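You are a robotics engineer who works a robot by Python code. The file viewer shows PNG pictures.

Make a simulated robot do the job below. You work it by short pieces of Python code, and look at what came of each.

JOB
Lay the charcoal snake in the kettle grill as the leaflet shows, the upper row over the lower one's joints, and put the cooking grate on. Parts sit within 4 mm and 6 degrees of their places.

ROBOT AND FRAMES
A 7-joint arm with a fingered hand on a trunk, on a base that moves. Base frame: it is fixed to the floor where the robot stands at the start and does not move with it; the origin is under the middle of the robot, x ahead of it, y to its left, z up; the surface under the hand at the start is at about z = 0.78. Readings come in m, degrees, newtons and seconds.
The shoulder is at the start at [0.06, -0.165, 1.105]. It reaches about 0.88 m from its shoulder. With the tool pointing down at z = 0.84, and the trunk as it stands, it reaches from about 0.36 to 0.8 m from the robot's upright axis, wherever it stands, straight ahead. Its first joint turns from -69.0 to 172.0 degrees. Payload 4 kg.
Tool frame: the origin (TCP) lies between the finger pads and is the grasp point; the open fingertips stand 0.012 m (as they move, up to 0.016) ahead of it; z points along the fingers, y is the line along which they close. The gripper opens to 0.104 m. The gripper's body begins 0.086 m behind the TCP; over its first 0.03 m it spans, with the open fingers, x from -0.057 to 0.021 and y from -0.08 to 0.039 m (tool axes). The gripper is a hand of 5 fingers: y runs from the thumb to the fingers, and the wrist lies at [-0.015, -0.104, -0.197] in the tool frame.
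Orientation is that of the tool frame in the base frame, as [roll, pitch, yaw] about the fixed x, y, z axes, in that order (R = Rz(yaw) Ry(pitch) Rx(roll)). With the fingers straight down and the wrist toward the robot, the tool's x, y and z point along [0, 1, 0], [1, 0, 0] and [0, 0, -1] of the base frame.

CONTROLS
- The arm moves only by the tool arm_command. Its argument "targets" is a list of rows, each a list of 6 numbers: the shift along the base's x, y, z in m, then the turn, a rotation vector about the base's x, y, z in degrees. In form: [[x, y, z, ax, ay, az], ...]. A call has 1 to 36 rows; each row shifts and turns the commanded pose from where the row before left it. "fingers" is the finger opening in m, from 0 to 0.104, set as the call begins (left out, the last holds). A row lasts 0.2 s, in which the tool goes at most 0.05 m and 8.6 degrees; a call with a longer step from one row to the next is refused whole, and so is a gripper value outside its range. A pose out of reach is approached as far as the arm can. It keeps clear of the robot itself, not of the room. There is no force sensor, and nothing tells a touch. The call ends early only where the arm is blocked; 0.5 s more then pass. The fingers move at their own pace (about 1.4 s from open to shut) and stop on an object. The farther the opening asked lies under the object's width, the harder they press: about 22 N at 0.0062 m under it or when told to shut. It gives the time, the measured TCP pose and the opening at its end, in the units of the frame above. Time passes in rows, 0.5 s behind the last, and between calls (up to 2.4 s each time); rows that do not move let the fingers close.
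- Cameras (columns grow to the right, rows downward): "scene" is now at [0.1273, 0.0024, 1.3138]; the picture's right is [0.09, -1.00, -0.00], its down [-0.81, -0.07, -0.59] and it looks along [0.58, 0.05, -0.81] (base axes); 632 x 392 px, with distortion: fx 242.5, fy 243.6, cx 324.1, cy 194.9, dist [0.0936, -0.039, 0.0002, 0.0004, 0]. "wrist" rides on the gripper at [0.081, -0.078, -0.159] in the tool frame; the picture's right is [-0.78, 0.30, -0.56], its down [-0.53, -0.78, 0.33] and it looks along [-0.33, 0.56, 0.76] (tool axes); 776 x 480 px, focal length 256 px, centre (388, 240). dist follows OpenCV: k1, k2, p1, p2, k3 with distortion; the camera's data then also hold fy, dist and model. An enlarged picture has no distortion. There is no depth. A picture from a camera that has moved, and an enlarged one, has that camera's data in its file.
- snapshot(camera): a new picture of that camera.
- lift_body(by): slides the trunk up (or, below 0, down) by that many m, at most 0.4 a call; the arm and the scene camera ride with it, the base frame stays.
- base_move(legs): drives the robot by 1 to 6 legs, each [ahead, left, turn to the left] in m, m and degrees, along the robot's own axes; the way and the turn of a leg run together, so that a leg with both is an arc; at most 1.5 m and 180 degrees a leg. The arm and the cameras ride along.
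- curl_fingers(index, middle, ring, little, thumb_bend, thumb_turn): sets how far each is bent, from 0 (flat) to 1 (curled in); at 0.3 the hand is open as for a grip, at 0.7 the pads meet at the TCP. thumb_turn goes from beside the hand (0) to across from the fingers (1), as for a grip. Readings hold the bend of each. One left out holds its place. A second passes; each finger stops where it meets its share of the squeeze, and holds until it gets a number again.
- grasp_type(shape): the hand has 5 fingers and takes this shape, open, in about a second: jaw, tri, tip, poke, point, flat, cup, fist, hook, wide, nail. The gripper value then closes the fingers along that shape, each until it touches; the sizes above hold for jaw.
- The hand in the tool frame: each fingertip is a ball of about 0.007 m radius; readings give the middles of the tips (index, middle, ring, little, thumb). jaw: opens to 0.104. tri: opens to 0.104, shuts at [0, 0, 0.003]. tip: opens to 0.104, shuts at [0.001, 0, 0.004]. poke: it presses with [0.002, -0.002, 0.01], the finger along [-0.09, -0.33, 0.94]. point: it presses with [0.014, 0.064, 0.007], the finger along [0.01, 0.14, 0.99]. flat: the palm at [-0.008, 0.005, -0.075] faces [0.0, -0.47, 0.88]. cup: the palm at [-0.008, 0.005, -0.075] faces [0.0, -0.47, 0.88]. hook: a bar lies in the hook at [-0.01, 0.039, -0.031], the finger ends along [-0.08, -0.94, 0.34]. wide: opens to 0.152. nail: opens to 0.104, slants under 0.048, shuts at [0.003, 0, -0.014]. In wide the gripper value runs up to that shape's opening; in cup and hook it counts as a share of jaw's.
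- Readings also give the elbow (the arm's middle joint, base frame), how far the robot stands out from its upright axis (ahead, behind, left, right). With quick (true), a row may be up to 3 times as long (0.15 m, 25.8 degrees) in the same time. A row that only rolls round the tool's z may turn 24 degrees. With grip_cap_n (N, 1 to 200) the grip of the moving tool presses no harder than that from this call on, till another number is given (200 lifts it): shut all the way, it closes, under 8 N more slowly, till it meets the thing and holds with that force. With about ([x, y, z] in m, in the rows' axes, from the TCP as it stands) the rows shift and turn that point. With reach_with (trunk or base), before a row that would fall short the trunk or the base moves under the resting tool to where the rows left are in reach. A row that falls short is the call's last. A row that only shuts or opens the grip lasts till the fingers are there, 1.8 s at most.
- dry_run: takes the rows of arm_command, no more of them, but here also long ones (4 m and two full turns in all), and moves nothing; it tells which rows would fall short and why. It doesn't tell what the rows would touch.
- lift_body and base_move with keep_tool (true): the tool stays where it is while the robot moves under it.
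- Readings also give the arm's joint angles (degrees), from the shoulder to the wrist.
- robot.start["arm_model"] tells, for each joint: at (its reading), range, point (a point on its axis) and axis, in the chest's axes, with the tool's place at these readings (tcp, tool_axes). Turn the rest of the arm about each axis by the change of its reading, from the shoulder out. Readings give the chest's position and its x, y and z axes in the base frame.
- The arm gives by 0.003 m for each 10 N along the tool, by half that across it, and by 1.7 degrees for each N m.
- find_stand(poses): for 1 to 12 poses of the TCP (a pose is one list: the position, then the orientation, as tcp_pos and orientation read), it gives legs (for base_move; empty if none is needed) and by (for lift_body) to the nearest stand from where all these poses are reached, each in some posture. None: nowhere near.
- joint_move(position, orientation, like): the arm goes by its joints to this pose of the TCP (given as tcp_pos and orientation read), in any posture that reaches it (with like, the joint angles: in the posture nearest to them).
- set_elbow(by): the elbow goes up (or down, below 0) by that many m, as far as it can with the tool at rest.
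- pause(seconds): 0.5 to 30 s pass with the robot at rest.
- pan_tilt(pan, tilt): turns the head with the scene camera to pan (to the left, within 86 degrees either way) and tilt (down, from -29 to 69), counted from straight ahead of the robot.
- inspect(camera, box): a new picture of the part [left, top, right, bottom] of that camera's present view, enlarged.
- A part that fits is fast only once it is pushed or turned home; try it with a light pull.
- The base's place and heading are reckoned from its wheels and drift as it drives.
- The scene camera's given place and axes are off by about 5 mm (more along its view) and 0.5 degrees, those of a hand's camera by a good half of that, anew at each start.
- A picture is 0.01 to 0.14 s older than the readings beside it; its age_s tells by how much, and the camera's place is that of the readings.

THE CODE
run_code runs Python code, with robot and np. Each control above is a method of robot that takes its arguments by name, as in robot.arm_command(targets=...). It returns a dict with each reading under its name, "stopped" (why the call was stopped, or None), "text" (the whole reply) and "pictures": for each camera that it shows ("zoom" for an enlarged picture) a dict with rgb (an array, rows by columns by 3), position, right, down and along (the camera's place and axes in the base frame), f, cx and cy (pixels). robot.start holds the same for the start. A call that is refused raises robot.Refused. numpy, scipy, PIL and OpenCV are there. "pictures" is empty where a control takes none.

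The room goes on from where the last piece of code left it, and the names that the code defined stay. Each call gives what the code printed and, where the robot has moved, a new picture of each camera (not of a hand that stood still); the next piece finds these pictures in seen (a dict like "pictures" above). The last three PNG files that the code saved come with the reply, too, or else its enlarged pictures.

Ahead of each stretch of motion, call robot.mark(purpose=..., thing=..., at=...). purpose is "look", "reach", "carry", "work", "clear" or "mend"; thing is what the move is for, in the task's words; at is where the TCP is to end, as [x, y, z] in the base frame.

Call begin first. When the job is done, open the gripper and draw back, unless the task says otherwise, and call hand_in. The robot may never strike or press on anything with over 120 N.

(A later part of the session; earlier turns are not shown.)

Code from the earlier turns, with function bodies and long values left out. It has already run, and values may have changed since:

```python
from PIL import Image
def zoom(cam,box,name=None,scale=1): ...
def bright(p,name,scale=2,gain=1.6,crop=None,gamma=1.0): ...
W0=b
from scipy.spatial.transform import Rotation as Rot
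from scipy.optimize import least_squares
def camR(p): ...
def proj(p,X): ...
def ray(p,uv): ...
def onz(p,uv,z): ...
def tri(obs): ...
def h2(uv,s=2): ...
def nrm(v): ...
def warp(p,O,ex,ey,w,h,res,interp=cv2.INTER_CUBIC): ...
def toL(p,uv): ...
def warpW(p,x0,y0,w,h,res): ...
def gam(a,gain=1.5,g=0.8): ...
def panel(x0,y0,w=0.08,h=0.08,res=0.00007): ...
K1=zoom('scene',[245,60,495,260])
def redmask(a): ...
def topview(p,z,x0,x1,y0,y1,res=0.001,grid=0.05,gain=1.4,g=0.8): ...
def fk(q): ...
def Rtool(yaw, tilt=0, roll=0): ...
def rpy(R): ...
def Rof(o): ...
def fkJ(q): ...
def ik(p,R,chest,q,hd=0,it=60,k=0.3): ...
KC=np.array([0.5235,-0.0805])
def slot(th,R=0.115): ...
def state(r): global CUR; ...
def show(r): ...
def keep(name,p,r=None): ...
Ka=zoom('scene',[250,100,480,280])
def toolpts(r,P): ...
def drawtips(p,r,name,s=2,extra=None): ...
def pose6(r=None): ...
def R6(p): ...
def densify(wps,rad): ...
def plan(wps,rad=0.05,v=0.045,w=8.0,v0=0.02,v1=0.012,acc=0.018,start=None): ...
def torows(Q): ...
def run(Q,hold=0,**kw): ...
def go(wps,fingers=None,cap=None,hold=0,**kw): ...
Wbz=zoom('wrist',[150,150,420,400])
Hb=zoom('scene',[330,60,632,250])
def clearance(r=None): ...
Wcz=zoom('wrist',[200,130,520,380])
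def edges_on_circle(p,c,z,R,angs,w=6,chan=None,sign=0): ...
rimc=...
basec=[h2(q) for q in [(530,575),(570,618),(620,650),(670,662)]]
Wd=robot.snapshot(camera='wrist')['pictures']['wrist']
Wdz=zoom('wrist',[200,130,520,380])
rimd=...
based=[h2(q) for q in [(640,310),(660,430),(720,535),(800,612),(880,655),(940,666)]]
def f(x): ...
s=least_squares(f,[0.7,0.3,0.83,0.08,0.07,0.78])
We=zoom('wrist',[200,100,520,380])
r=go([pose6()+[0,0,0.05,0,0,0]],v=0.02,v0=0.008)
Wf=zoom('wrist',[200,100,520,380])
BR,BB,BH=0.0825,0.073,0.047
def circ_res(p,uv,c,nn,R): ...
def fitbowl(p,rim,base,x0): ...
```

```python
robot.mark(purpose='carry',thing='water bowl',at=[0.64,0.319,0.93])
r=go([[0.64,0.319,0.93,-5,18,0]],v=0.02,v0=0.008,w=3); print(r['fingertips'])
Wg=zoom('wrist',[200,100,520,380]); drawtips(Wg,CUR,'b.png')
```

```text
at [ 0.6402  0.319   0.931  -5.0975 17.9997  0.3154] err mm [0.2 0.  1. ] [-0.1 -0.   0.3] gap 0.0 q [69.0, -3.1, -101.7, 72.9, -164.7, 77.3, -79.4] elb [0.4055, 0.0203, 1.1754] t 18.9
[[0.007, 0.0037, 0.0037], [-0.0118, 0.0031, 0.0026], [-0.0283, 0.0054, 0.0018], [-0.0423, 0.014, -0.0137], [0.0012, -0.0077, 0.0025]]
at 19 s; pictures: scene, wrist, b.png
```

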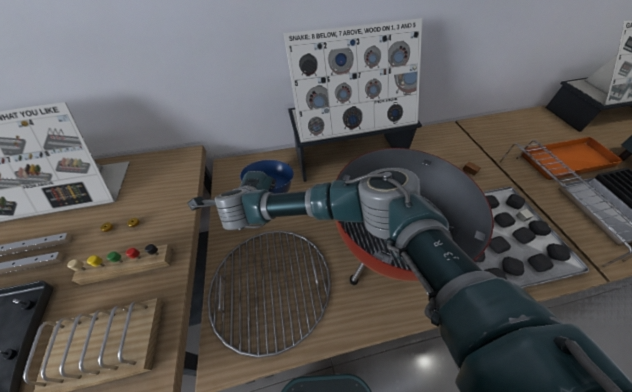

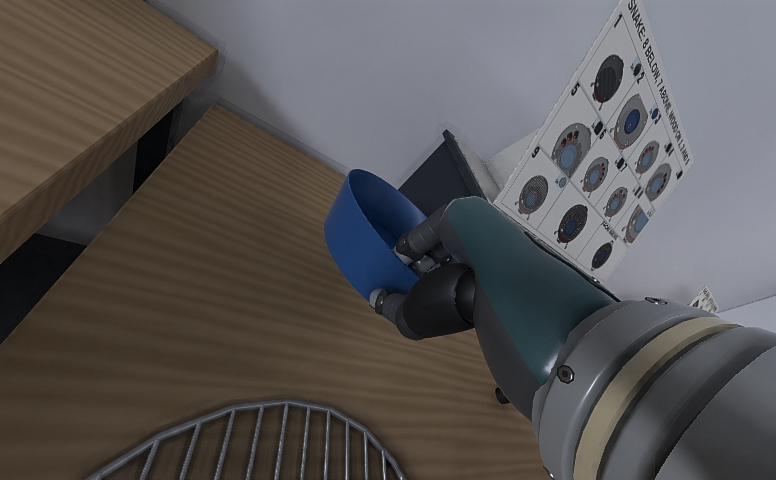

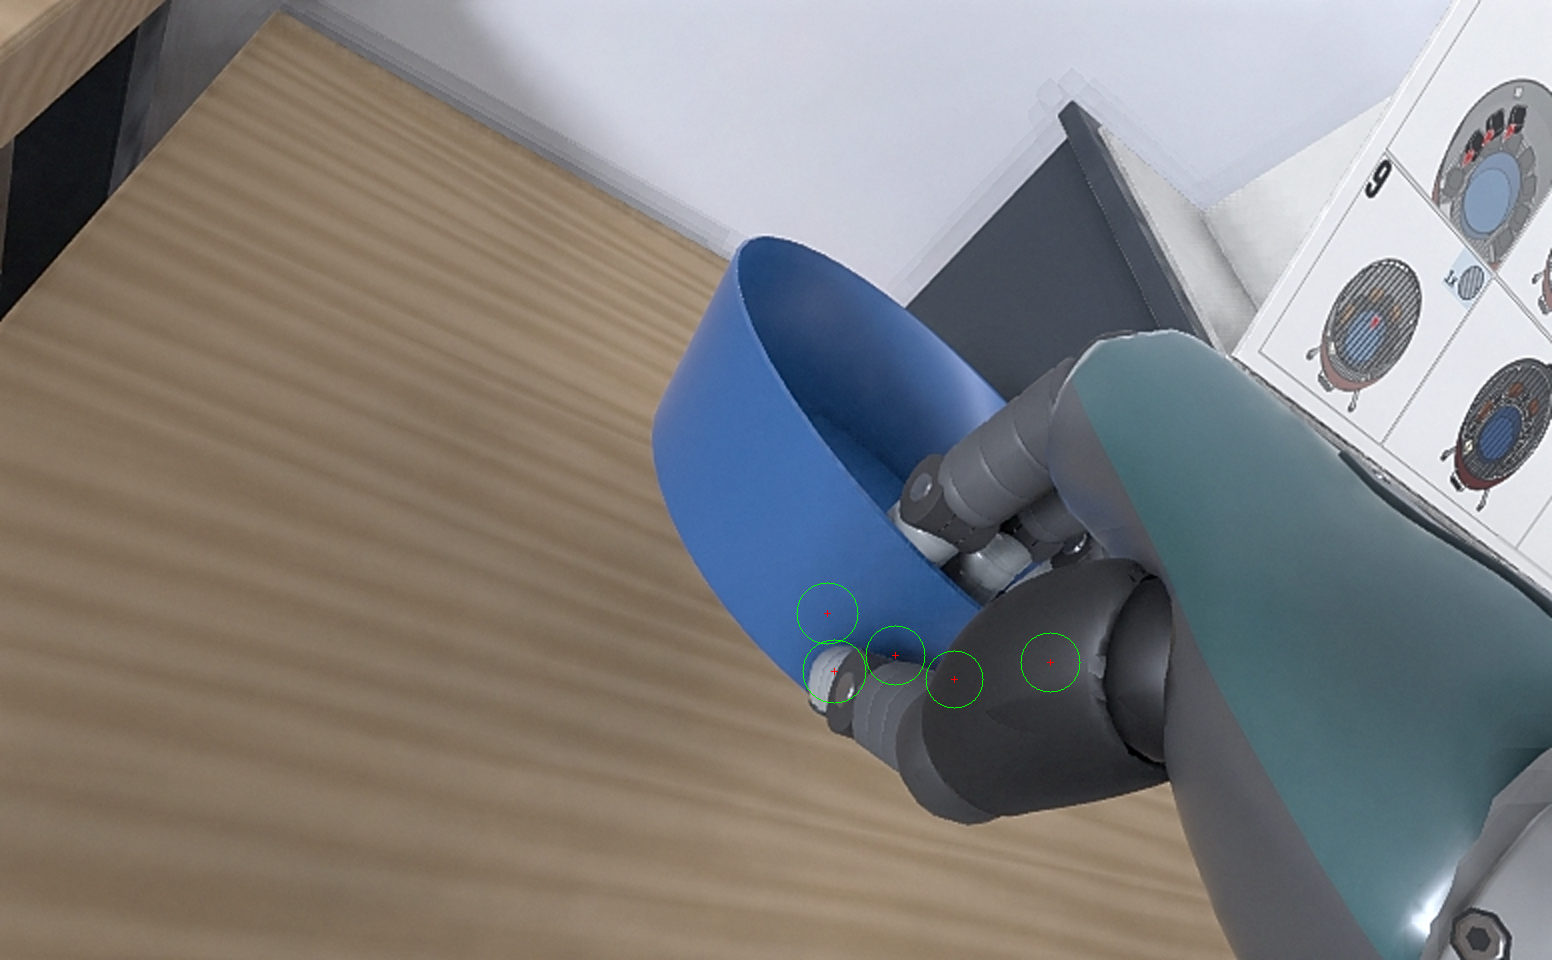

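```python
c,nn=fitbowl(Wg,[(737,262),(748,241),(775,237),(830,260),(900,303),(995,395),(750,320),(790,400),(850,478),(910,545),(970,600)],[(653,440),(667,510),(710,590),(760,650),(803,690)],[0.70,0.31,0.9,0.25,0])
Rt=Rof(CUR['orientation']); cT=Rt.T@(c-CUR['tcp_pos']); nT=Rt.T@nn; print(cT,nT)
ch=np.array(CUR['chest position']); q=np.array(CUR['joint angles'])
Q=plan([[0.62,0.28,1.14,5,12,0],[0.48,-0.05,1.14,30,10,0],[0.47,-0.115,1.09,35,10,0]],rad=0.1,v=0.035,w=5,v0=0.015)
for p in Q[::3]:
    q,e,pts=ik(p[:3],R6(p),ch,q,it=20); cc=p[:3]+R6(p)@cT; n2=R6(p)@nT
    print(np.round(p,3),np.round(q),'%.3f'%e,np.round(pts[3],2),'bowl d %.3f low %.3f'%(np.linalg.norm(cc[:2]-KC),cc[2]-BB*np.hypot(*n2[:2])))
print(robot.dry_run(targets=torows(Q))['text'][:200])
```

```text
base centre [0.7013 0.2974 0.8984] n [ 0.2073 -0.0841  0.9746] tilt 12.92921016365307 lowest 0.8820285121498509 rms 0.7097136391679135
[-0.0164  0.0496  0.0504] [-0.0606  0.5047 -0.8612]
[ 0.64   0.319  0.931 -5.097 18.     0.315] [  82.   -7. -120.   73. -150.   71.  -66.] 0.000 [0.42 0.04 1.25] bowl d 0.418 low 0.882
[ 0.632  0.304  1.013 -1.145 15.651  0.192] [  93.   -0. -116.   87. -142.   72.  -71.] 0.000 [0.43 0.01 1.31] bowl d 0.404 low 0.959
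[ 0.616  0.27   1.107  4.598 12.861  0.05 ] [ 103.   10. -110.   99. -132.   70.  -81.] 0.000 [ 0.42 -0.06  1.38] bowl d 0.372 low 1.046
[ 0.579  0.184  1.14  12.245 11.42   0.   ] [ 105.   30. -105.  116. -131.   67.  -93.] 0.000 [ 0.39 -0.17  1.38] bowl d 0.286 low 1.076
[ 0.539  0.09   1.14  19.386 10.849  0.   ] [ 100.   53. -100.  129. -130.   62. -111.] 0.000 [ 0.31 -0.27  1.34] bowl d 0.190 low 1.075
[ 0.5   -0.004  1.138 26.543 10.292  0.   ] [  96.   76.  -95.  134. -117.   51. -138.] 0.000 [ 0.2  -0.34  1.31] bowl d 0.094 low 1.072
[ 0.474 -0.09   1.109 33.114 10.     0.   ] [  85.   92.  -89.  129.  -97.   40. -172.] 0.010 [ 0.1  -0.35  1.3 ] bowl d 0.011 low 1.042
would fall short: row 19, 20 (row 19: joint 7 at its end (1 is at the shoulder); short by 0.02 m and 1.0 degrees; another posture of the arm reaches the last pose; with reach_with the robot looks for
at 19 s; pictures: scene, wrist
```

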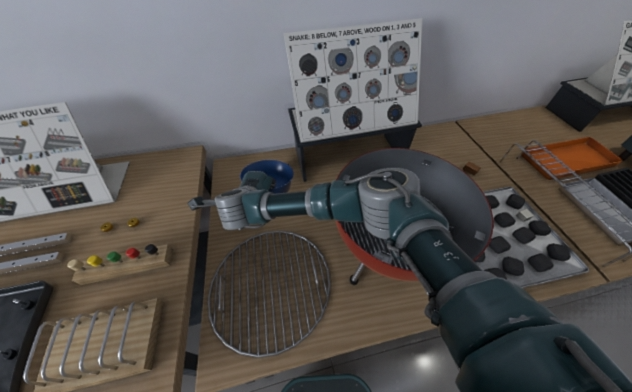

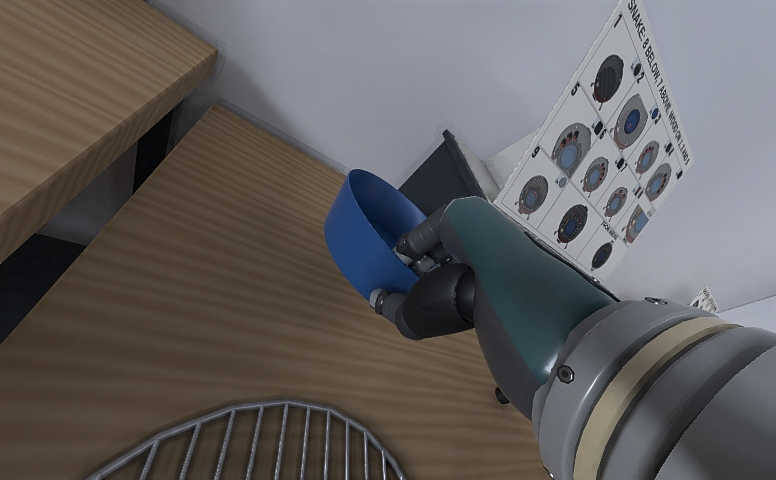

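```python
robot.mark(purpose='carry',thing='water bowl',at=[0.52,0.18,1.15])
Q=plan([[0.61,0.30,1.13,-8,12,0],[0.50,0.185,1.15,-10,10,0]],rad=0.08,v=0.035,w=5,v0=0.015,v1=0.02)
d=robot.dry_run(targets=torows(Q))['text'][:100]; print(d)
assert d.startswith('every')
r=run(Q); print(clearance())
Wh=robot.snapshot(camera='wrist')['pictures']['wrist']; keep('h',Wh)
Whz=zoom('wrist',[100,0,560,480]); bright(Whz,'a.png',gain=1.3,gamma=0.8)
```

```text
every row is in reach
fingertips at the last pose, as now bent (base frame): [[0.507, 0.19, 1.146], 
at [  0.5007   0.1868   1.1468 -10.1466  10.0999  -0.3047] err mm [ 0.7  1.8 -3.2] [-0.1  0.1 -0.3] gap 0.0 q [89.1, 19.8, -90.7, 124.0, -135.8, 107.4, -73.1] elb [0.4159, -0.1173, 1.3265] t 22.5
0.2949869969405821
at 23 s; pictures: scene, wrist, a.png
```

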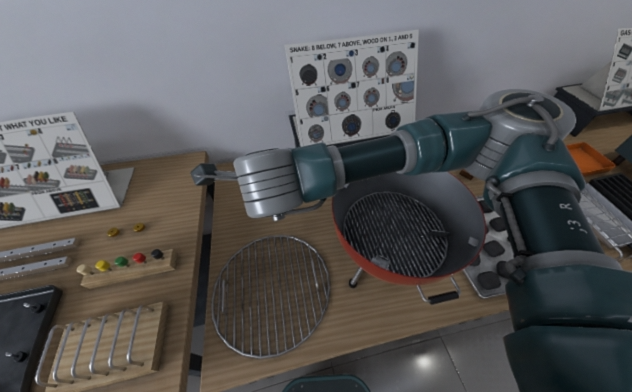

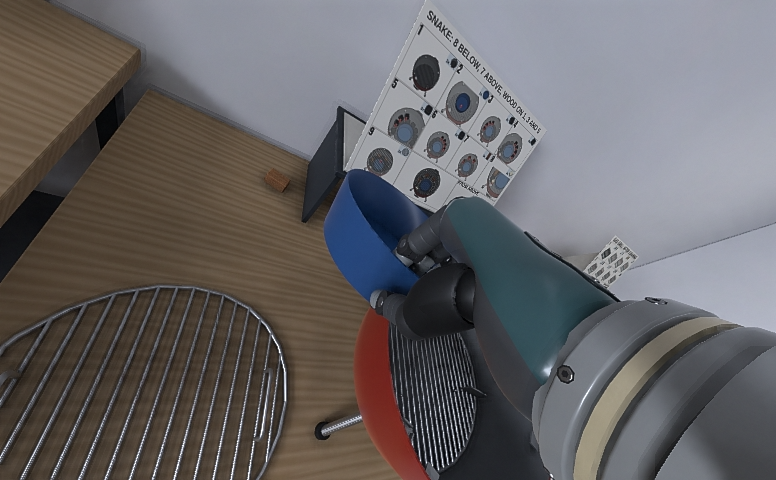

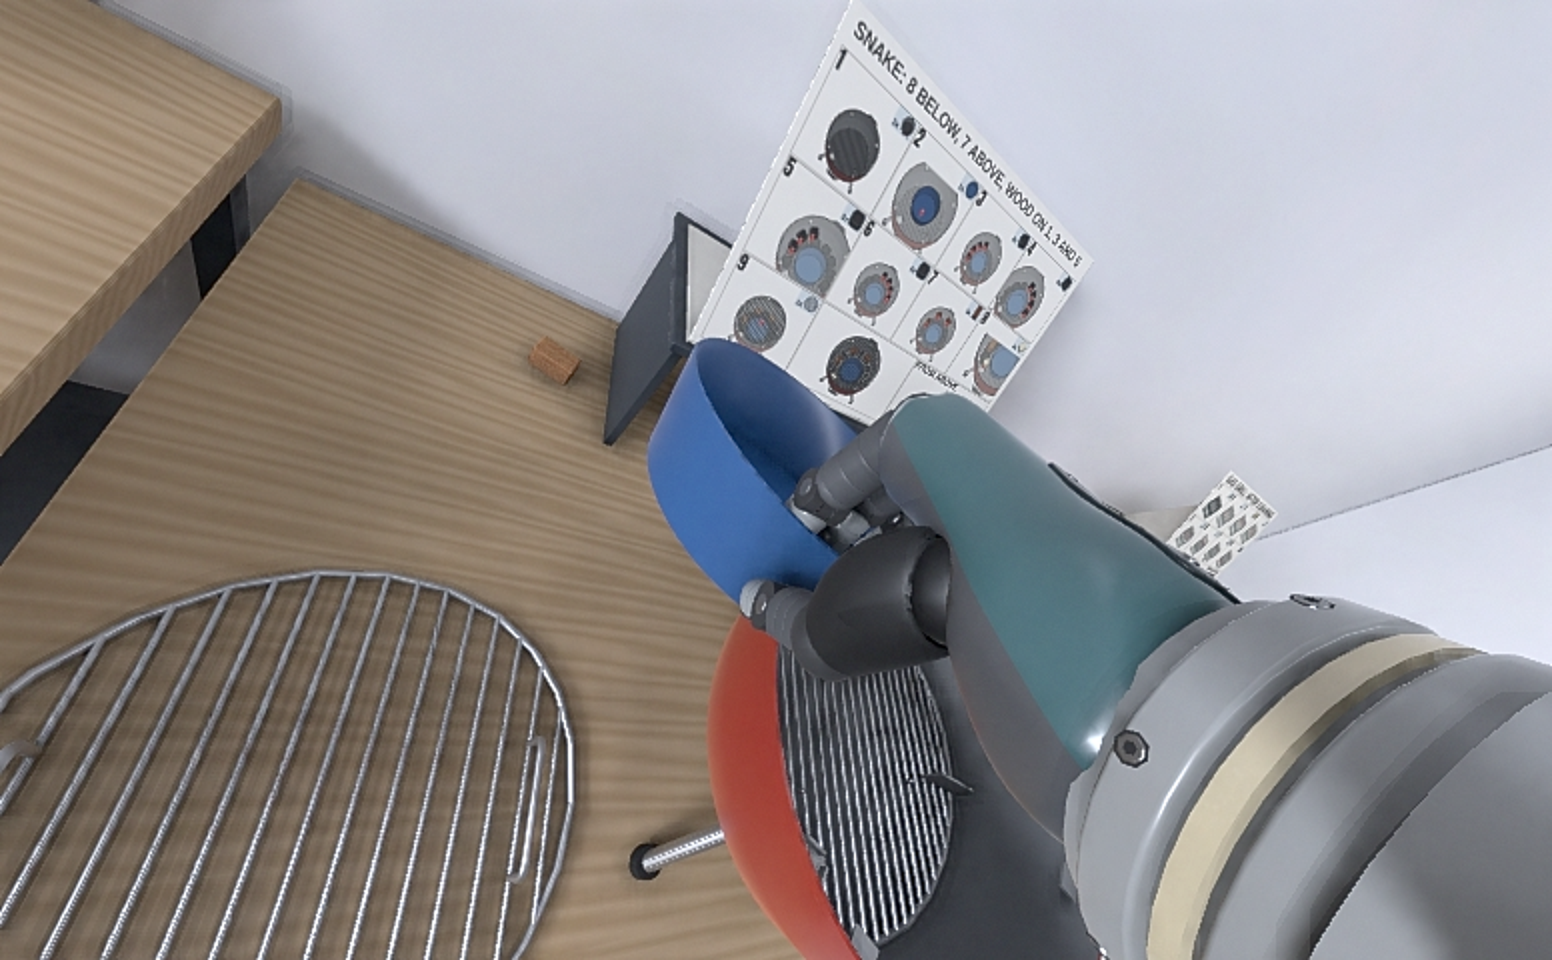

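```python
print(CUR['chest position'])
robot.mark(purpose='carry',thing='water bowl',at=[0.545,-0.02,1.147])
r=state(robot.base_move(legs=[[0.045,-0.207,0]])); show(r)
Wi=robot.snapshot(camera='wrist')['pictures']['wrist']; keep('i',Wi)
Wiz=zoom('wrist',[100,200,552,480]); bright(Wiz,'a.png',gain=1.3,gamma=0.8); Ri=CUR
Si=robot.snapshot(camera='scene')['pictures']['scene']
```

```text
[0.0345, 0.1451, 1.332]
{'stopped': None, 'clock': 24.8, 'tcp_pos': [0.5443, -0.0245, 1.1475], 'orientation': [169.9, 0.3, 79.6], 'finger_gap': 0.0, 'bend': [0.71, 0.71, 0.7, 0.67, 0.69, 1.0], 'joint angles': [89.2, 19.9, -90.7, 124.0, -135.7, 107.4, -73.2], 'elbow': [0.4597, -0.3255, 1.328], 'robot x, y, heading': [0.0756, -0.0649, -0.5], 'chest position': [0.0796, -0.0649, 1.3319]}
at 25 s; pictures: scene, wrist, a.png
```

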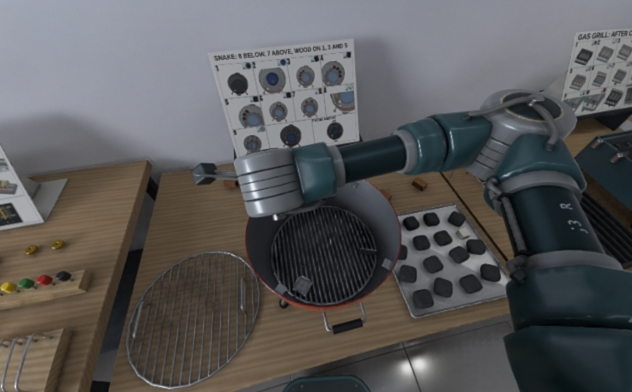

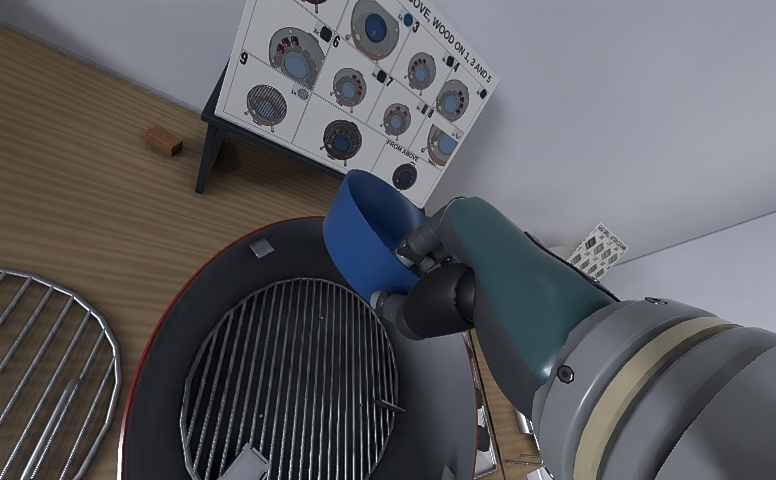

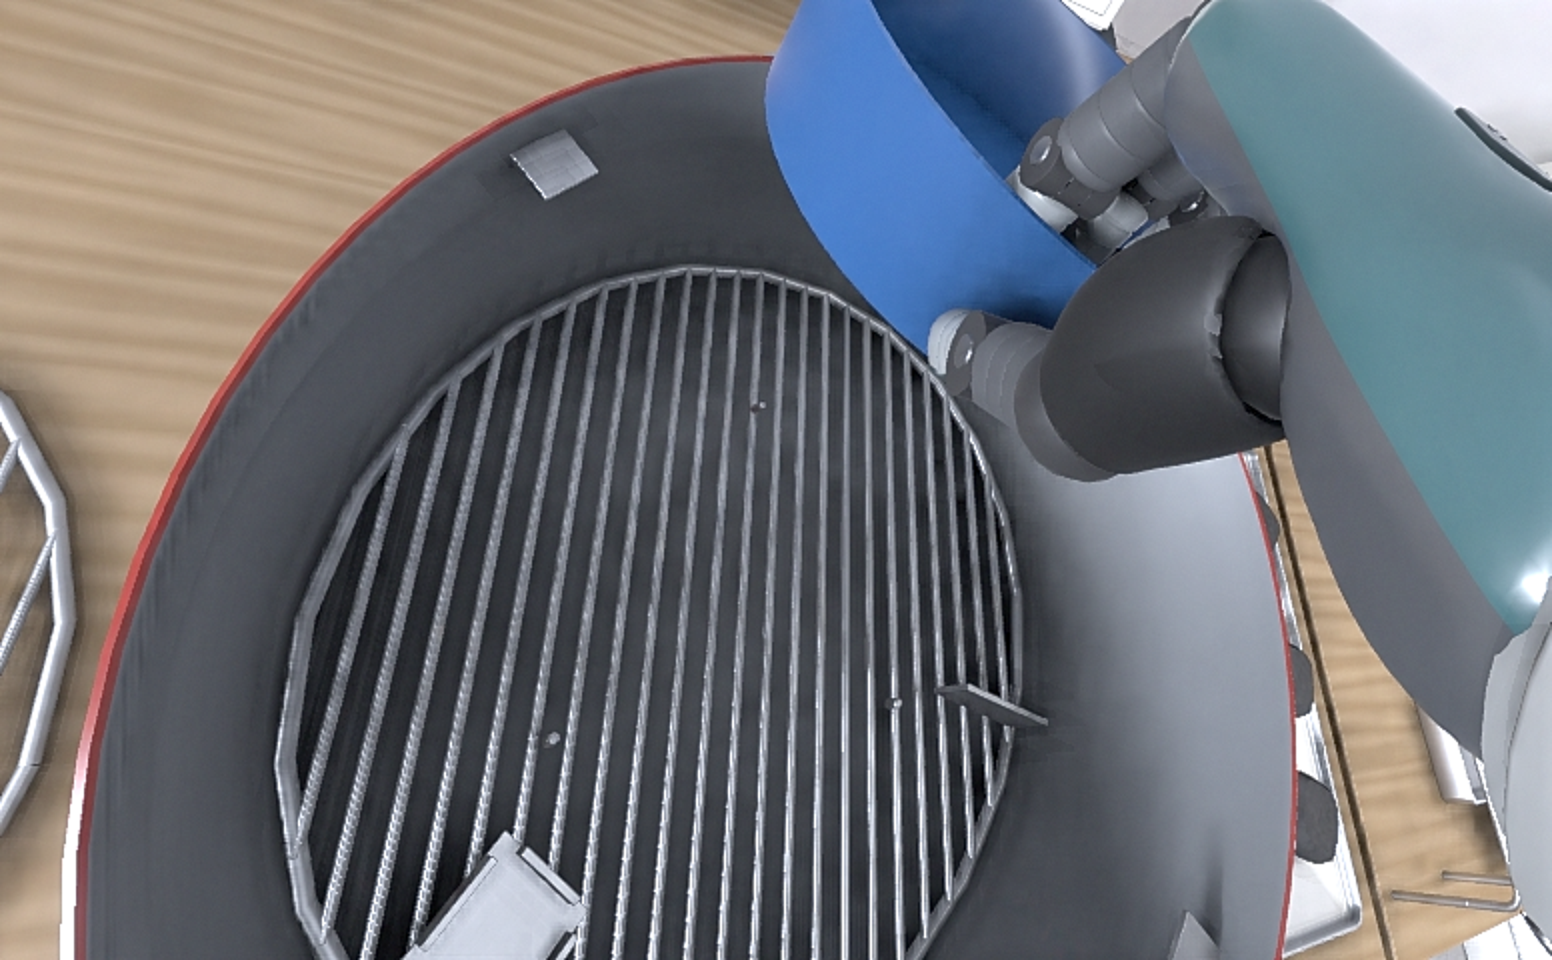

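```python
Ti=zoom('scene',[370,165,520,325]); bright(Ti,'b.png',gain=1.4,gamma=0.8)
Ki=zoom('scene',[240,195,405,315]); bright(Ki,'c.png',gain=1.4,gamma=0.8)
robot.mark(purpose='carry',thing='water bowl',at=[0.475,-0.055,1.03])
Q=plan([[0.49,-0.05,1.12,-10,10,0],[0.475,-0.055,1.03,-10,10,0]],rad=0.05,v=0.03,w=5,v0=0.015,v1=0.015)
d=robot.dry_run(targets=torows(Q))['text'][:100]; print(d)
assert d.startswith('every')
r=run(Q); print(clearance(),CUR['chest position'])
Wj=robot.snapshot(camera='wrist')['pictures']['wrist']; keep('j',Wj)
Wjz=zoom('wrist',[100,150,552,430]); bright(Wjz,'a.png',gain=1.3,gamma=0.8); Rj=CUR
```

```text
every row is in reach
fingertips at the last pose, as now bent (base frame): [[0.481, -0.05, 1.027],
at [ 0.4766 -0.055   1.0327 -9.7825  9.9    -0.1015] err mm [1.6 0.  2.7] [ 0.2 -0.1 -0.1] gap 0.0 q [93.3, 16.8, -118.5, 133.9, -142.8, 100.2, -47.2] elb [0.4636, -0.3096, 1.3341] t 27.2
0.17916556923445134 [0.0786, -0.0648, 1.3244]
at 27 s; pictures: scene, wrist, b.png, c.png, a.png
```

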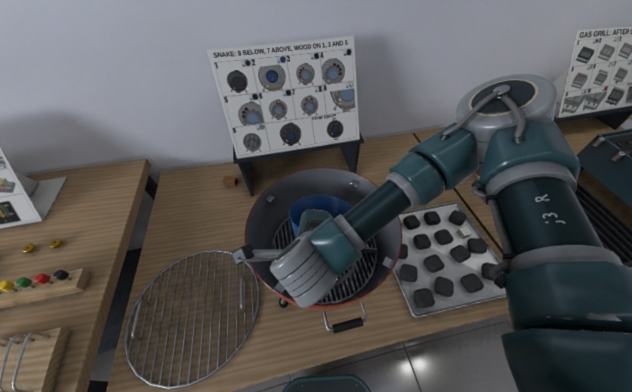

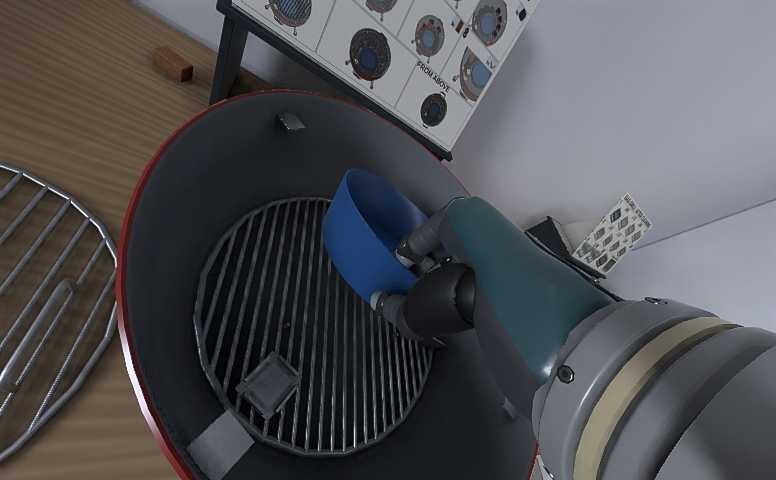

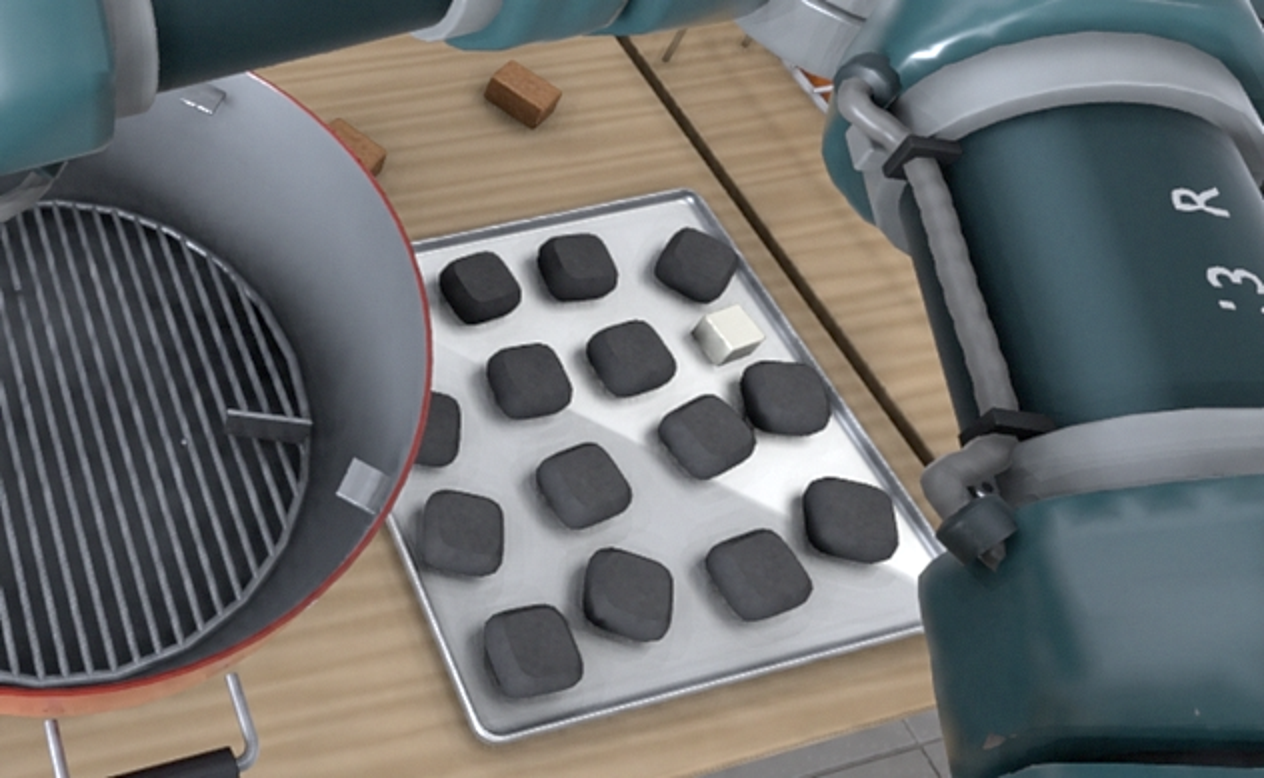

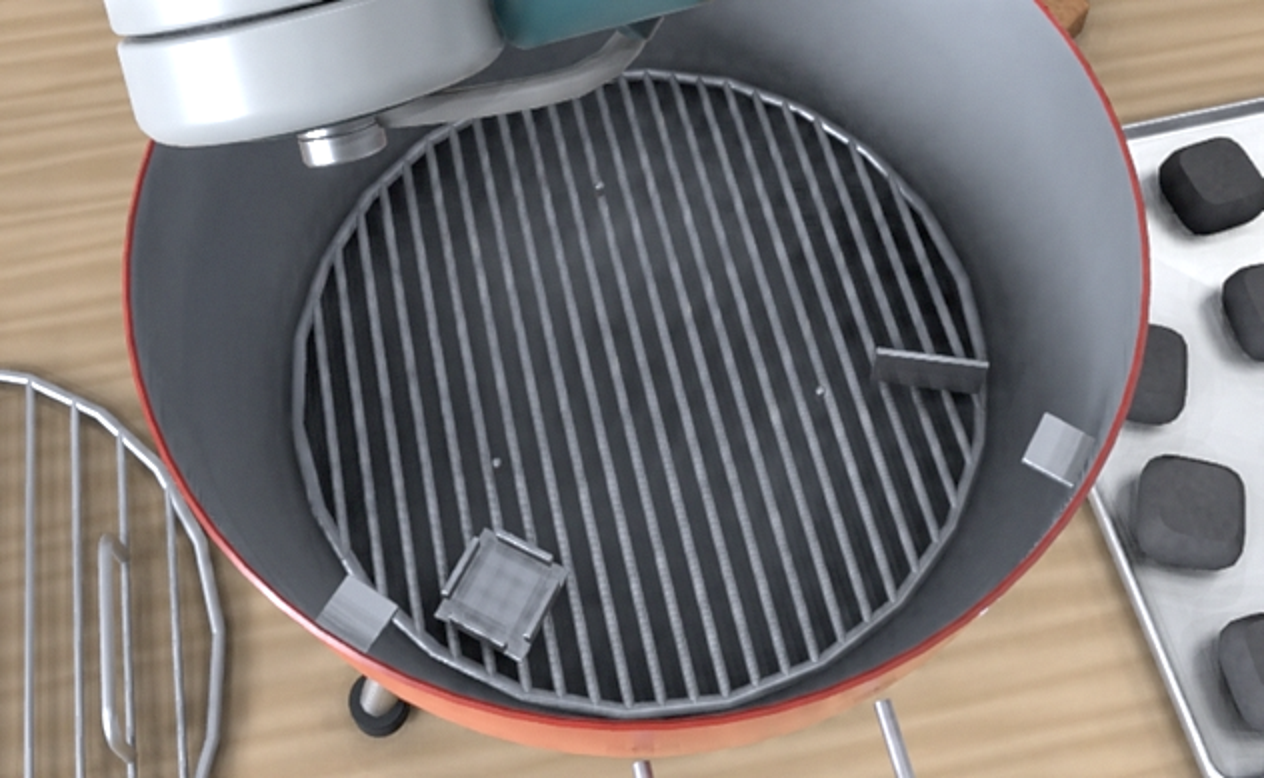

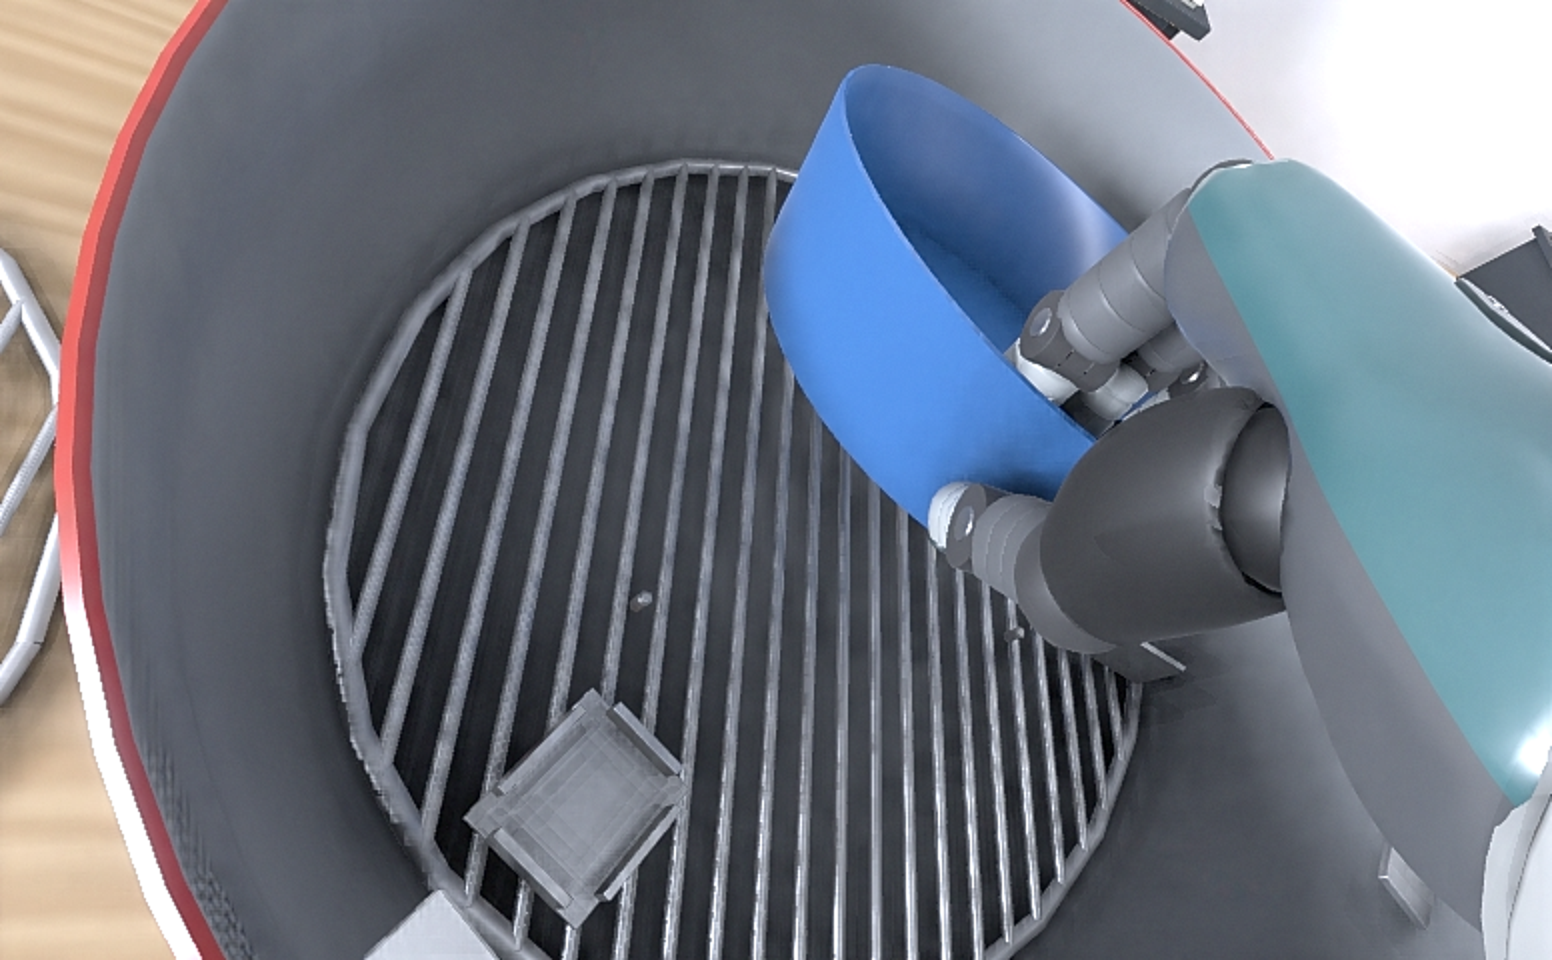

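```python
OBS={
'W0':(W0,'w','A',dict(pinL=(574,443),pinF=(990,253),pinR=(1051,610),stopI=(1139,613),stopO=(1239,697),s1=(490,507),s2=(560,620),s3=(385,684),s4=(310,566),FRa=(1392,170),FRb=(1418,221),NRa=(1212,810),NRb=(1143,848))),
'Wbz':(Wbz,'w','B',dict(pinL=(632,553),pinF=(881,362),pinR=(943,645),stopI=(1012,647),stopO=(1080,704),s1=(581,608),s2=(633,692),s3=(527,755),s4=(472,669),FLa=(685,91),FLb=(739,85),NLa=(371,676),NLb=(402,741))),
'Wiz':(Wiz,'w','C',dict(pinL=(553,739),pinF=(760,405),pinR=(896,704),stopI=(968,684),stopO=(1047,720),s1=(506,832),s2=(585,908),FLa=(548,199),FLb=(598,171),NRa=(1186,912))),
'Wjz':(Wjz,'w','C',dict(pinL=(645,598),pinR=(1020,633),stopO=(1185,666),s1=(593,689),s2=(686,783),s3=(575,927),s4=(464,819),NLa=(442,890),NRa=(1388,843),NRb=(1380,876))),
'K1':(K1,'s','A',dict(pinL=(455,492),pinF=(520,331),pinR=(694,450),stopI=(738,413),stopO=(822,422),FRa=(686,126),FRb=(717,134),NRa=(903,388),NRb=(890,417),FLa=(298,194),FLb=(321,178),NLa=(364,483),NLb=(403,500))),
'Ka':(Ka,'s','A',dict(pinL=(459,578),pinF=(515,416),pinR=(662,538),stopI=(701,511),stopO=(771,519),s1=(455,618),s2=(505,644),FRa=(657,251),FRb=(684,261),NRa=(821,527),NRb=(807,554),FLa=(327,324),FLb=(344,305),NLa=(387,617),NLb=(417,636))),
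'Ki':(Ki,'s','C',dict(pinL=(496,462),pinF=(599,185),pinR=(819,390),stopI=(878,350),stopO=(988,365),s1=(485,529),s2=(569,569),s3=(519,660),s4=(435,614),NRa=(1046,413),NRb=(1023,459),NLa=(350,574),NLb=(398,608))),
'Hb':(Hb,'s','B',dict(pinL=(225,739),pinF=(256,577),pinR=(418,697),stopI=(457,672),stopO=(528,679),FRa=(405,420),FRb=(432,428),NRa=(615,692),NRb=(609,718),FLa=(94,490),FLb=(108,475))),
}
OBS={k:(p,c,b,{n_:h2(u) for n_,u in d.items()},0.6) for k,(p,c,b,d) in OBS.items()}
def adj(p,mount,own=None,base=None):
    R=camR(p); pos=np.array(p['position'],float)
    pos=pos+R.T@mount[:3]; R=Rot.from_rotvec(mount[3:]).as_matrix().T@R
    if own is not None:
        pos=pos+own[:3]; R=R@Rot.from_rotvec(own[3:]).as_matrix().T
    if base is not None:
        Rz=Rot.from_rotvec([0,0,base[2]]).as_matrix(); pos=Rz@pos+[base[0],base[1],0]; R=R@Rz.T
    q=dict(p); q['position']=pos; q['right'],q['down'],q['along']=R; return q
def bundle(OBS,ref='C',verbose=True):
    names=sorted({n_ for v in OBS.values() for n_ in v[3]}); names=[n_ for n_ in names if sum(n_ in v[3] for v in OBS.values())>1]
    X0=np.array([tri([(v[0],v[3][n_]) for v in OBS.values() if n_ in v[3]])[0] for n_ in names])
    bs=sorted({v[2] for v in OBS.values()}-{ref}); keys=list(OBS)
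    def un(x):
        m={'w':x[:6],'s':x[6:12]}; i=12; B={b:x[i+3*k:i+3*k+3] for k,b in enumerate(bs)}; B[ref]=np.zeros(3); i+=3*len(bs)
        O={k:x[i+6*j:i+6*j+6] for j,k in enumerate(keys)}; i+=6*len(keys); return m,B,O,X0+x[i:].reshape(-1,3)
    IDX={k:[j for j,n_ in enumerate(names) if n_ in OBS[k][3]] for k in keys}; UV={k:np.array([OBS[k][3][names[j]] for j in IDX[k]]) for k in keys}
    rd=np.radians
    def f(x,det=False):
        m,B,O,X=un(x); r=[m['w'][:3]/0.002,m['w'][3:]/rd(0.25),m['s'][:3]/0.005,m['s'][3:]/rd(0.5)]
        for b in bs: r+=[B[b]/[0.006,0.006,rd(0.5)]]
        D={}
        for k in keys:
            p,c,b,d,sg=OBS[k]; r+=[O[k][:3]/0.0007,O[k][3:]/rd(0.12)]
            e=(proj(adj(p,m[c],O[k],B[b]),X[IDX[k]])-UV[k]); D[k]=e; e=e.ravel()/sg; r.append(np.sign(e)*np.sqrt(2*4*(np.sqrt(1+e*e/4)-1)))
        return D if det else np.concatenate(r)
    N=12+3*len(bs)+6*len(keys)+3*len(names)
    s=least_squares(f,np.zeros(N),x_scale=0.001,method='lm'); m,B,O,X=un(s.x)
    C=np.linalg.inv(s.jac.T@s.jac); sd=np.sqrt(np.diag(C))
    if verbose:
        for c in 'ws': print(c,np.round(m[c][:3]*1000,1),np.round(np.degrees(m[c][3:]),2))
        print('sd w',np.round(sd[:3]*1000,1),np.round(np.degrees(sd[3:6]),2))
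        for b in bs: print(b,np.round(B[b][:2]*1000,1),np.round(np.degrees(B[b][2]),2))
        D=f(s.x,True)
        for k in keys: print(k,np.round(O[k][:3]*1000,1),np.round(np.degrees(O[k][3:]),2),'rms %.2f max %.2f'%(np.sqrt((D[k]**2).mean()),np.abs(D[k]).max()),len(D[k]))
    return m,B,O,dict(zip(names,X)),dict(zip(names,sd[-3*len(names):].reshape(-1,3)))
M,Bo,Ow,PTS,SD=bundle(OBS)
for k in PTS: print(k,PTS[k],np.round(SD[k]*1000,1))
print('pins centre',(PTS['pinL']+PTS['pinF']+PTS['pinR'])/3,'tabs centre',np.mean([PTS[k] for k in PTS if k[:2] in('FR','FL','NR','NL')],0))
```

```text
w [-0.2  0.6 -1.3] [ 0.02  0.04 -0.06]
s [2.  0.1 3.7] [ 0.58 -0.23  0.25]
sd w [1.8 1.8 1.8] [0.19 0.16 0.17]
A [ 1.6 -1.4] -0.05
B [ 0.  -1.3] -0.01
W0 [ 0.1 -0.1  0.3] [0.02 0.01 0.01] rms 0.39 max 0.96 13
Wbz [-0.   0.2  0.5] [ 0.04 -0.11  0.01] rms 0.49 max 1.51 13
Wiz [ 0.  -0.1 -0.9] [-0.06 -0.03 -0.01] rms 0.42 max 0.94 10
Wjz [-0.1  0.1  0.2] [ 0.    0.14 -0.02] rms 2.94 max 12.69 10
K1 [ 0.2  0.2 -0. ] [ 0.   -0.06 -0.02] rms 0.40 max 0.84 13
Ka [-0.3 -0.1  0.1] [0.   0.02 0.01] rms 0.38 max 1.07 15
Ki [ 0.1  0.  -0.1] [0.05 0.04 0.03] rms 0.47 max 1.21 13
Hb [ 0.  -0.2 -0. ] [-0.04 -0.04 -0.03] rms 0.44 max 0.97 11
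FLa [0.6023 0.0521 1.0173] [2.2 2.1 2.7]
FLb [0.6198 0.0408 1.0146] [2.3 2.1 2.7]
FRa [ 0.6529 -0.1675  1.0193] [2.5 2.3 2.8]
FRb [ 0.6422 -0.1837  1.019 ] [2.5 2.3 2.8]
NLa [0.3936 0.0158 1.0168] [2.  2.  2.3]
NLb [0.3825 0.0002 1.0168] [2.1 2.  2.4]
NRa [ 0.4337 -0.2201  1.0163] [2.2 2.2 2.3]
NRb [ 0.4182 -0.2091  1.016 ] [2.2 2.2 2.3]
pinF [ 0.5954 -0.0703  0.9206] [2.3 2.2 2.8]
pinL [ 0.4685 -0.0236  0.921 ] [2.2 2.1 2.5]
pinR [ 0.4909 -0.1567  0.9209] [2.2 2.2 2.6]
s1 [ 0.4438 -0.0191  0.9158] [2.2 2.1 2.6]
s2 [ 0.4256 -0.0509  0.9144] [2.2 2.2 2.6]
s3 [ 0.3932 -0.032   0.9155] [2.2 2.1 2.6]
s4 [ 0.4115 -0.0001  0.915 ] [2.2 2.1 2.7]
stopI [ 0.4992 -0.1803  0.9378] [2.3 2.2 2.6]
stopO [ 0.4899 -0.223   0.939 ] [2.3 2.3 2.6]
pins centre [ 0.5182 -0.0835  0.9208] tabs centre [ 0.5182 -0.0839  1.017 ]
at 27 s; pictures: none, as the robot has not moved
```

```python
for k in ('NRa','NRb'): OBS['Wjz'][3].pop(k)
M,Bo,Ow,PTS,SD=bundle(OBS)
KC=((PTS['pinL']+PTS['pinF']+PTS['pinR'])/3)[:2]; print(KC,PTS['pinF'],PTS['s1'],PTS['stopO'])
BR,BB,BH=0.0815,0.0715,0.048
c,nn=fitbowl(adj(Wjz,M['w'],Ow['Wjz']),[(843,85),(855,68),(885,66),(950,92),(1030,146),(1115,225),(856,150),(895,230),(955,305),(1020,375),(1085,430)],[(764,275),(780,345),(825,420),(880,487),(925,527)],[0.53,-0.09,0.995,0.36,-0.1])
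print('in tool',Rof(CUR['orientation']).T@(c-CUR['tcp_pos']),Rof(CUR['orientation']).T@nn)
ZG=0.913
dn=nrm(np.r_[nn[:2],0]); tilt=np.arccos(nn[2]); axis=np.cross([0,0,1],dn)
L=c+BB*(dn*np.cos(tilt)-np.array([0,0,1])*np.sin(tilt)); Lt=np.r_[KC+dn[:2]*BB,ZG]
v=np.array(CUR['tcp_pos'])-L
arc=[Lt+Rot.from_rotvec(-axis*tilt*t).apply(v) for t in np.linspace(0,1,5)]
print(np.array(arc),np.degrees(tilt),dn)
# top view check of the grate level from two wrist views
a=topview(adj(Wiz,M['w'],Ow['Wiz']),ZG-0.002,0.37,0.67,-0.24,0.07,0.0003,grid=0); b=topview(adj(Wjz,M['w'],Ow['Wjz']),ZG-0.002,0.37,0.67,-0.24,0.07,0.0003,grid=0); cc=topview(adj(W0,M['w'],Ow['W0'],Bo['A']),ZG-0.002,0.37,0.67,-0.24,0.07,0.0003,grid=0)
Image.fromarray(np.dstack([a[...,1],b[...,1],cc[...,1]])).save('a.png')
```

```text
w [-0.3  0.8 -1.3] [0.03 0.05 0.01]
s [ 1.9 -1.5  3.9] [ 0.46 -0.22  0.28]
sd w [1.8 1.8 1.8] [0.19 0.16 0.17]
A [ 1.6 -1.3] -0.02
B [ 0.  -1.4] 0.01
W0 [ 0.1 -0.1  0.3] [0.01 0.03 0.02] rms 0.37 max 0.93 13
Wbz [-0.1  0.2  0.5] [ 0.04 -0.1   0.01] rms 0.48 max 1.47 13
Wiz [-0.   0.  -0.4] [-0.09 -0.01  0.02] rms 0.41 max 0.90 10
Wjz [-0.1 -0.1 -0.3] [ 0.05  0.08 -0.06] rms 0.56 max 1.97 8
K1 [0.1 0.2 0.1] [-0.01 -0.05 -0.02] rms 0.38 max 0.84 13
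Ka [-0.2 -0.1  0.1] [0.   0.02 0.  ] rms 0.36 max 1.07 15
Ki [ 0.1  0.1 -0.3] [0.06 0.04 0.04] rms 0.45 max 1.16 13
Hb [ 0.1 -0.2  0. ] [-0.04 -0.04 -0.03] rms 0.44 max 0.97 11
[ 0.5181 -0.0832] [ 0.5951 -0.07    0.9212] [ 0.4438 -0.0188  0.9165] [ 0.4898 -0.2225  0.9394]
base centre [ 0.533  -0.0789  0.9899] n [ 0.3311 -0.099   0.9384] tilt 20.21963987854103 lowest 0.9652002048314726 rms 0.6555828280489813
in tool [-0.0139  0.0514  0.0524] [-0.0429  0.4994 -0.8653]
[[ 0.4659 -0.0605  0.9805]
 [ 0.4607 -0.059   0.969 ]
 [ 0.4564 -0.0577  0.957 ]
 [ 0.4532 -0.0567  0.9447]
 [ 0.4511 -0.0561  0.9321]] 20.21963987854103 [ 0.9581 -0.2865  0.    ]
at 27 s; pictures: a.png
```

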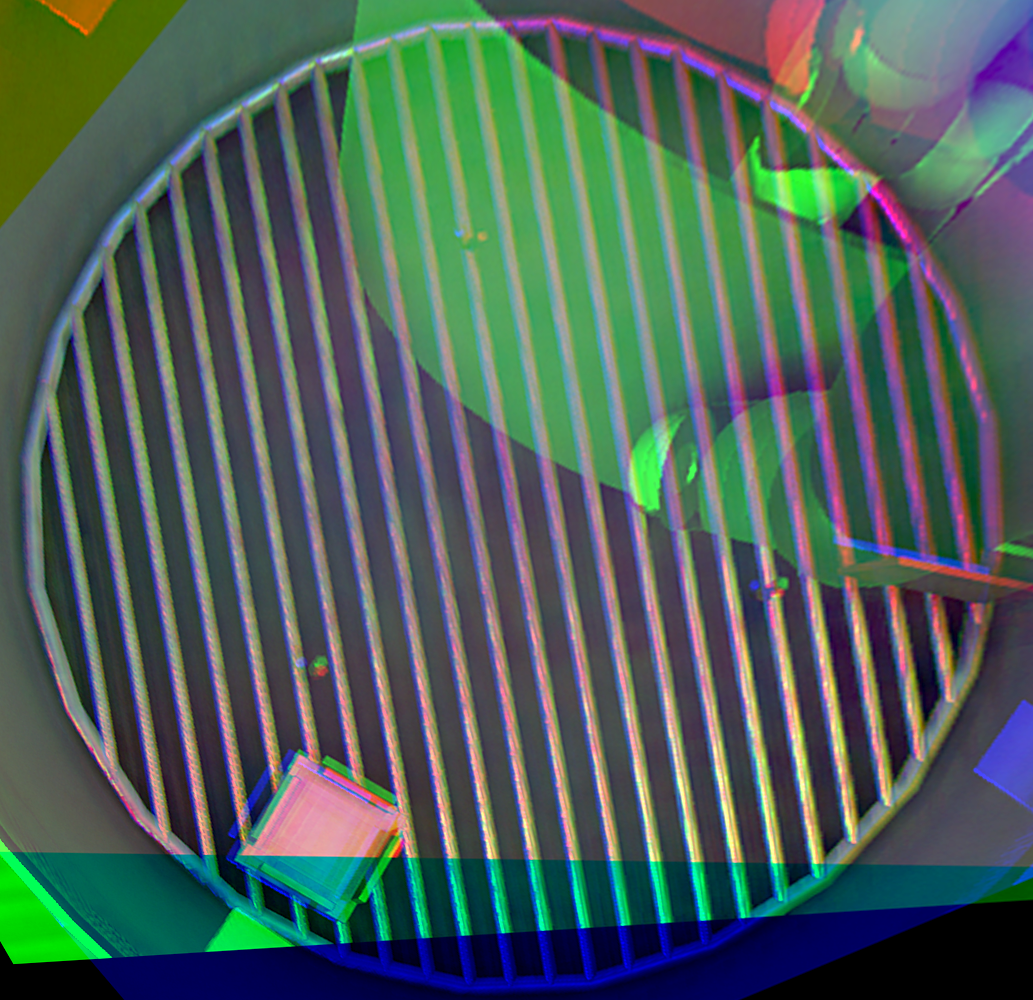

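```python
robot.mark(purpose='carry',thing='water bowl',at=[0.4525,-0.0565,0.94])
Q=plan([[0.467,-0.0605,0.984,-10,9,0],[0.4607,-0.059,0.969,-10,7.5,0],[0.4564,-0.0577,0.957,-10,6,0],[0.4525,-0.0565,0.940,-10,4,0]],rad=0.01,v=0.012,w=2,v0=0.012,v1=0.006)
r=run(Q); print(CUR['chest position'])
Wk=zoom('wrist',[150,100,602,380]); bright(Wk,'a.png',gain=1.3,gamma=0.8); Rk=CUR
Sk=zoom('scene',[240,180,405,315]); bright(Sk,'b.png',gain=1.4,gamma=0.8)
```

```text
at [  0.4518  -0.055    0.9359 -10.1      4.2      0.    ] err mm [-0.7  1.5 -4.1] [-0.1  0.2  0. ] gap 0.0 q [83.0, 15.1, -125.9, 127.5, -150.5, 94.9, -43.8] elb [0.4606, -0.3024, 1.2635] t 29.7
[0.0784, -0.0633, 1.3199]
at 30 s; pictures: scene, wrist, a.png, b.png
```

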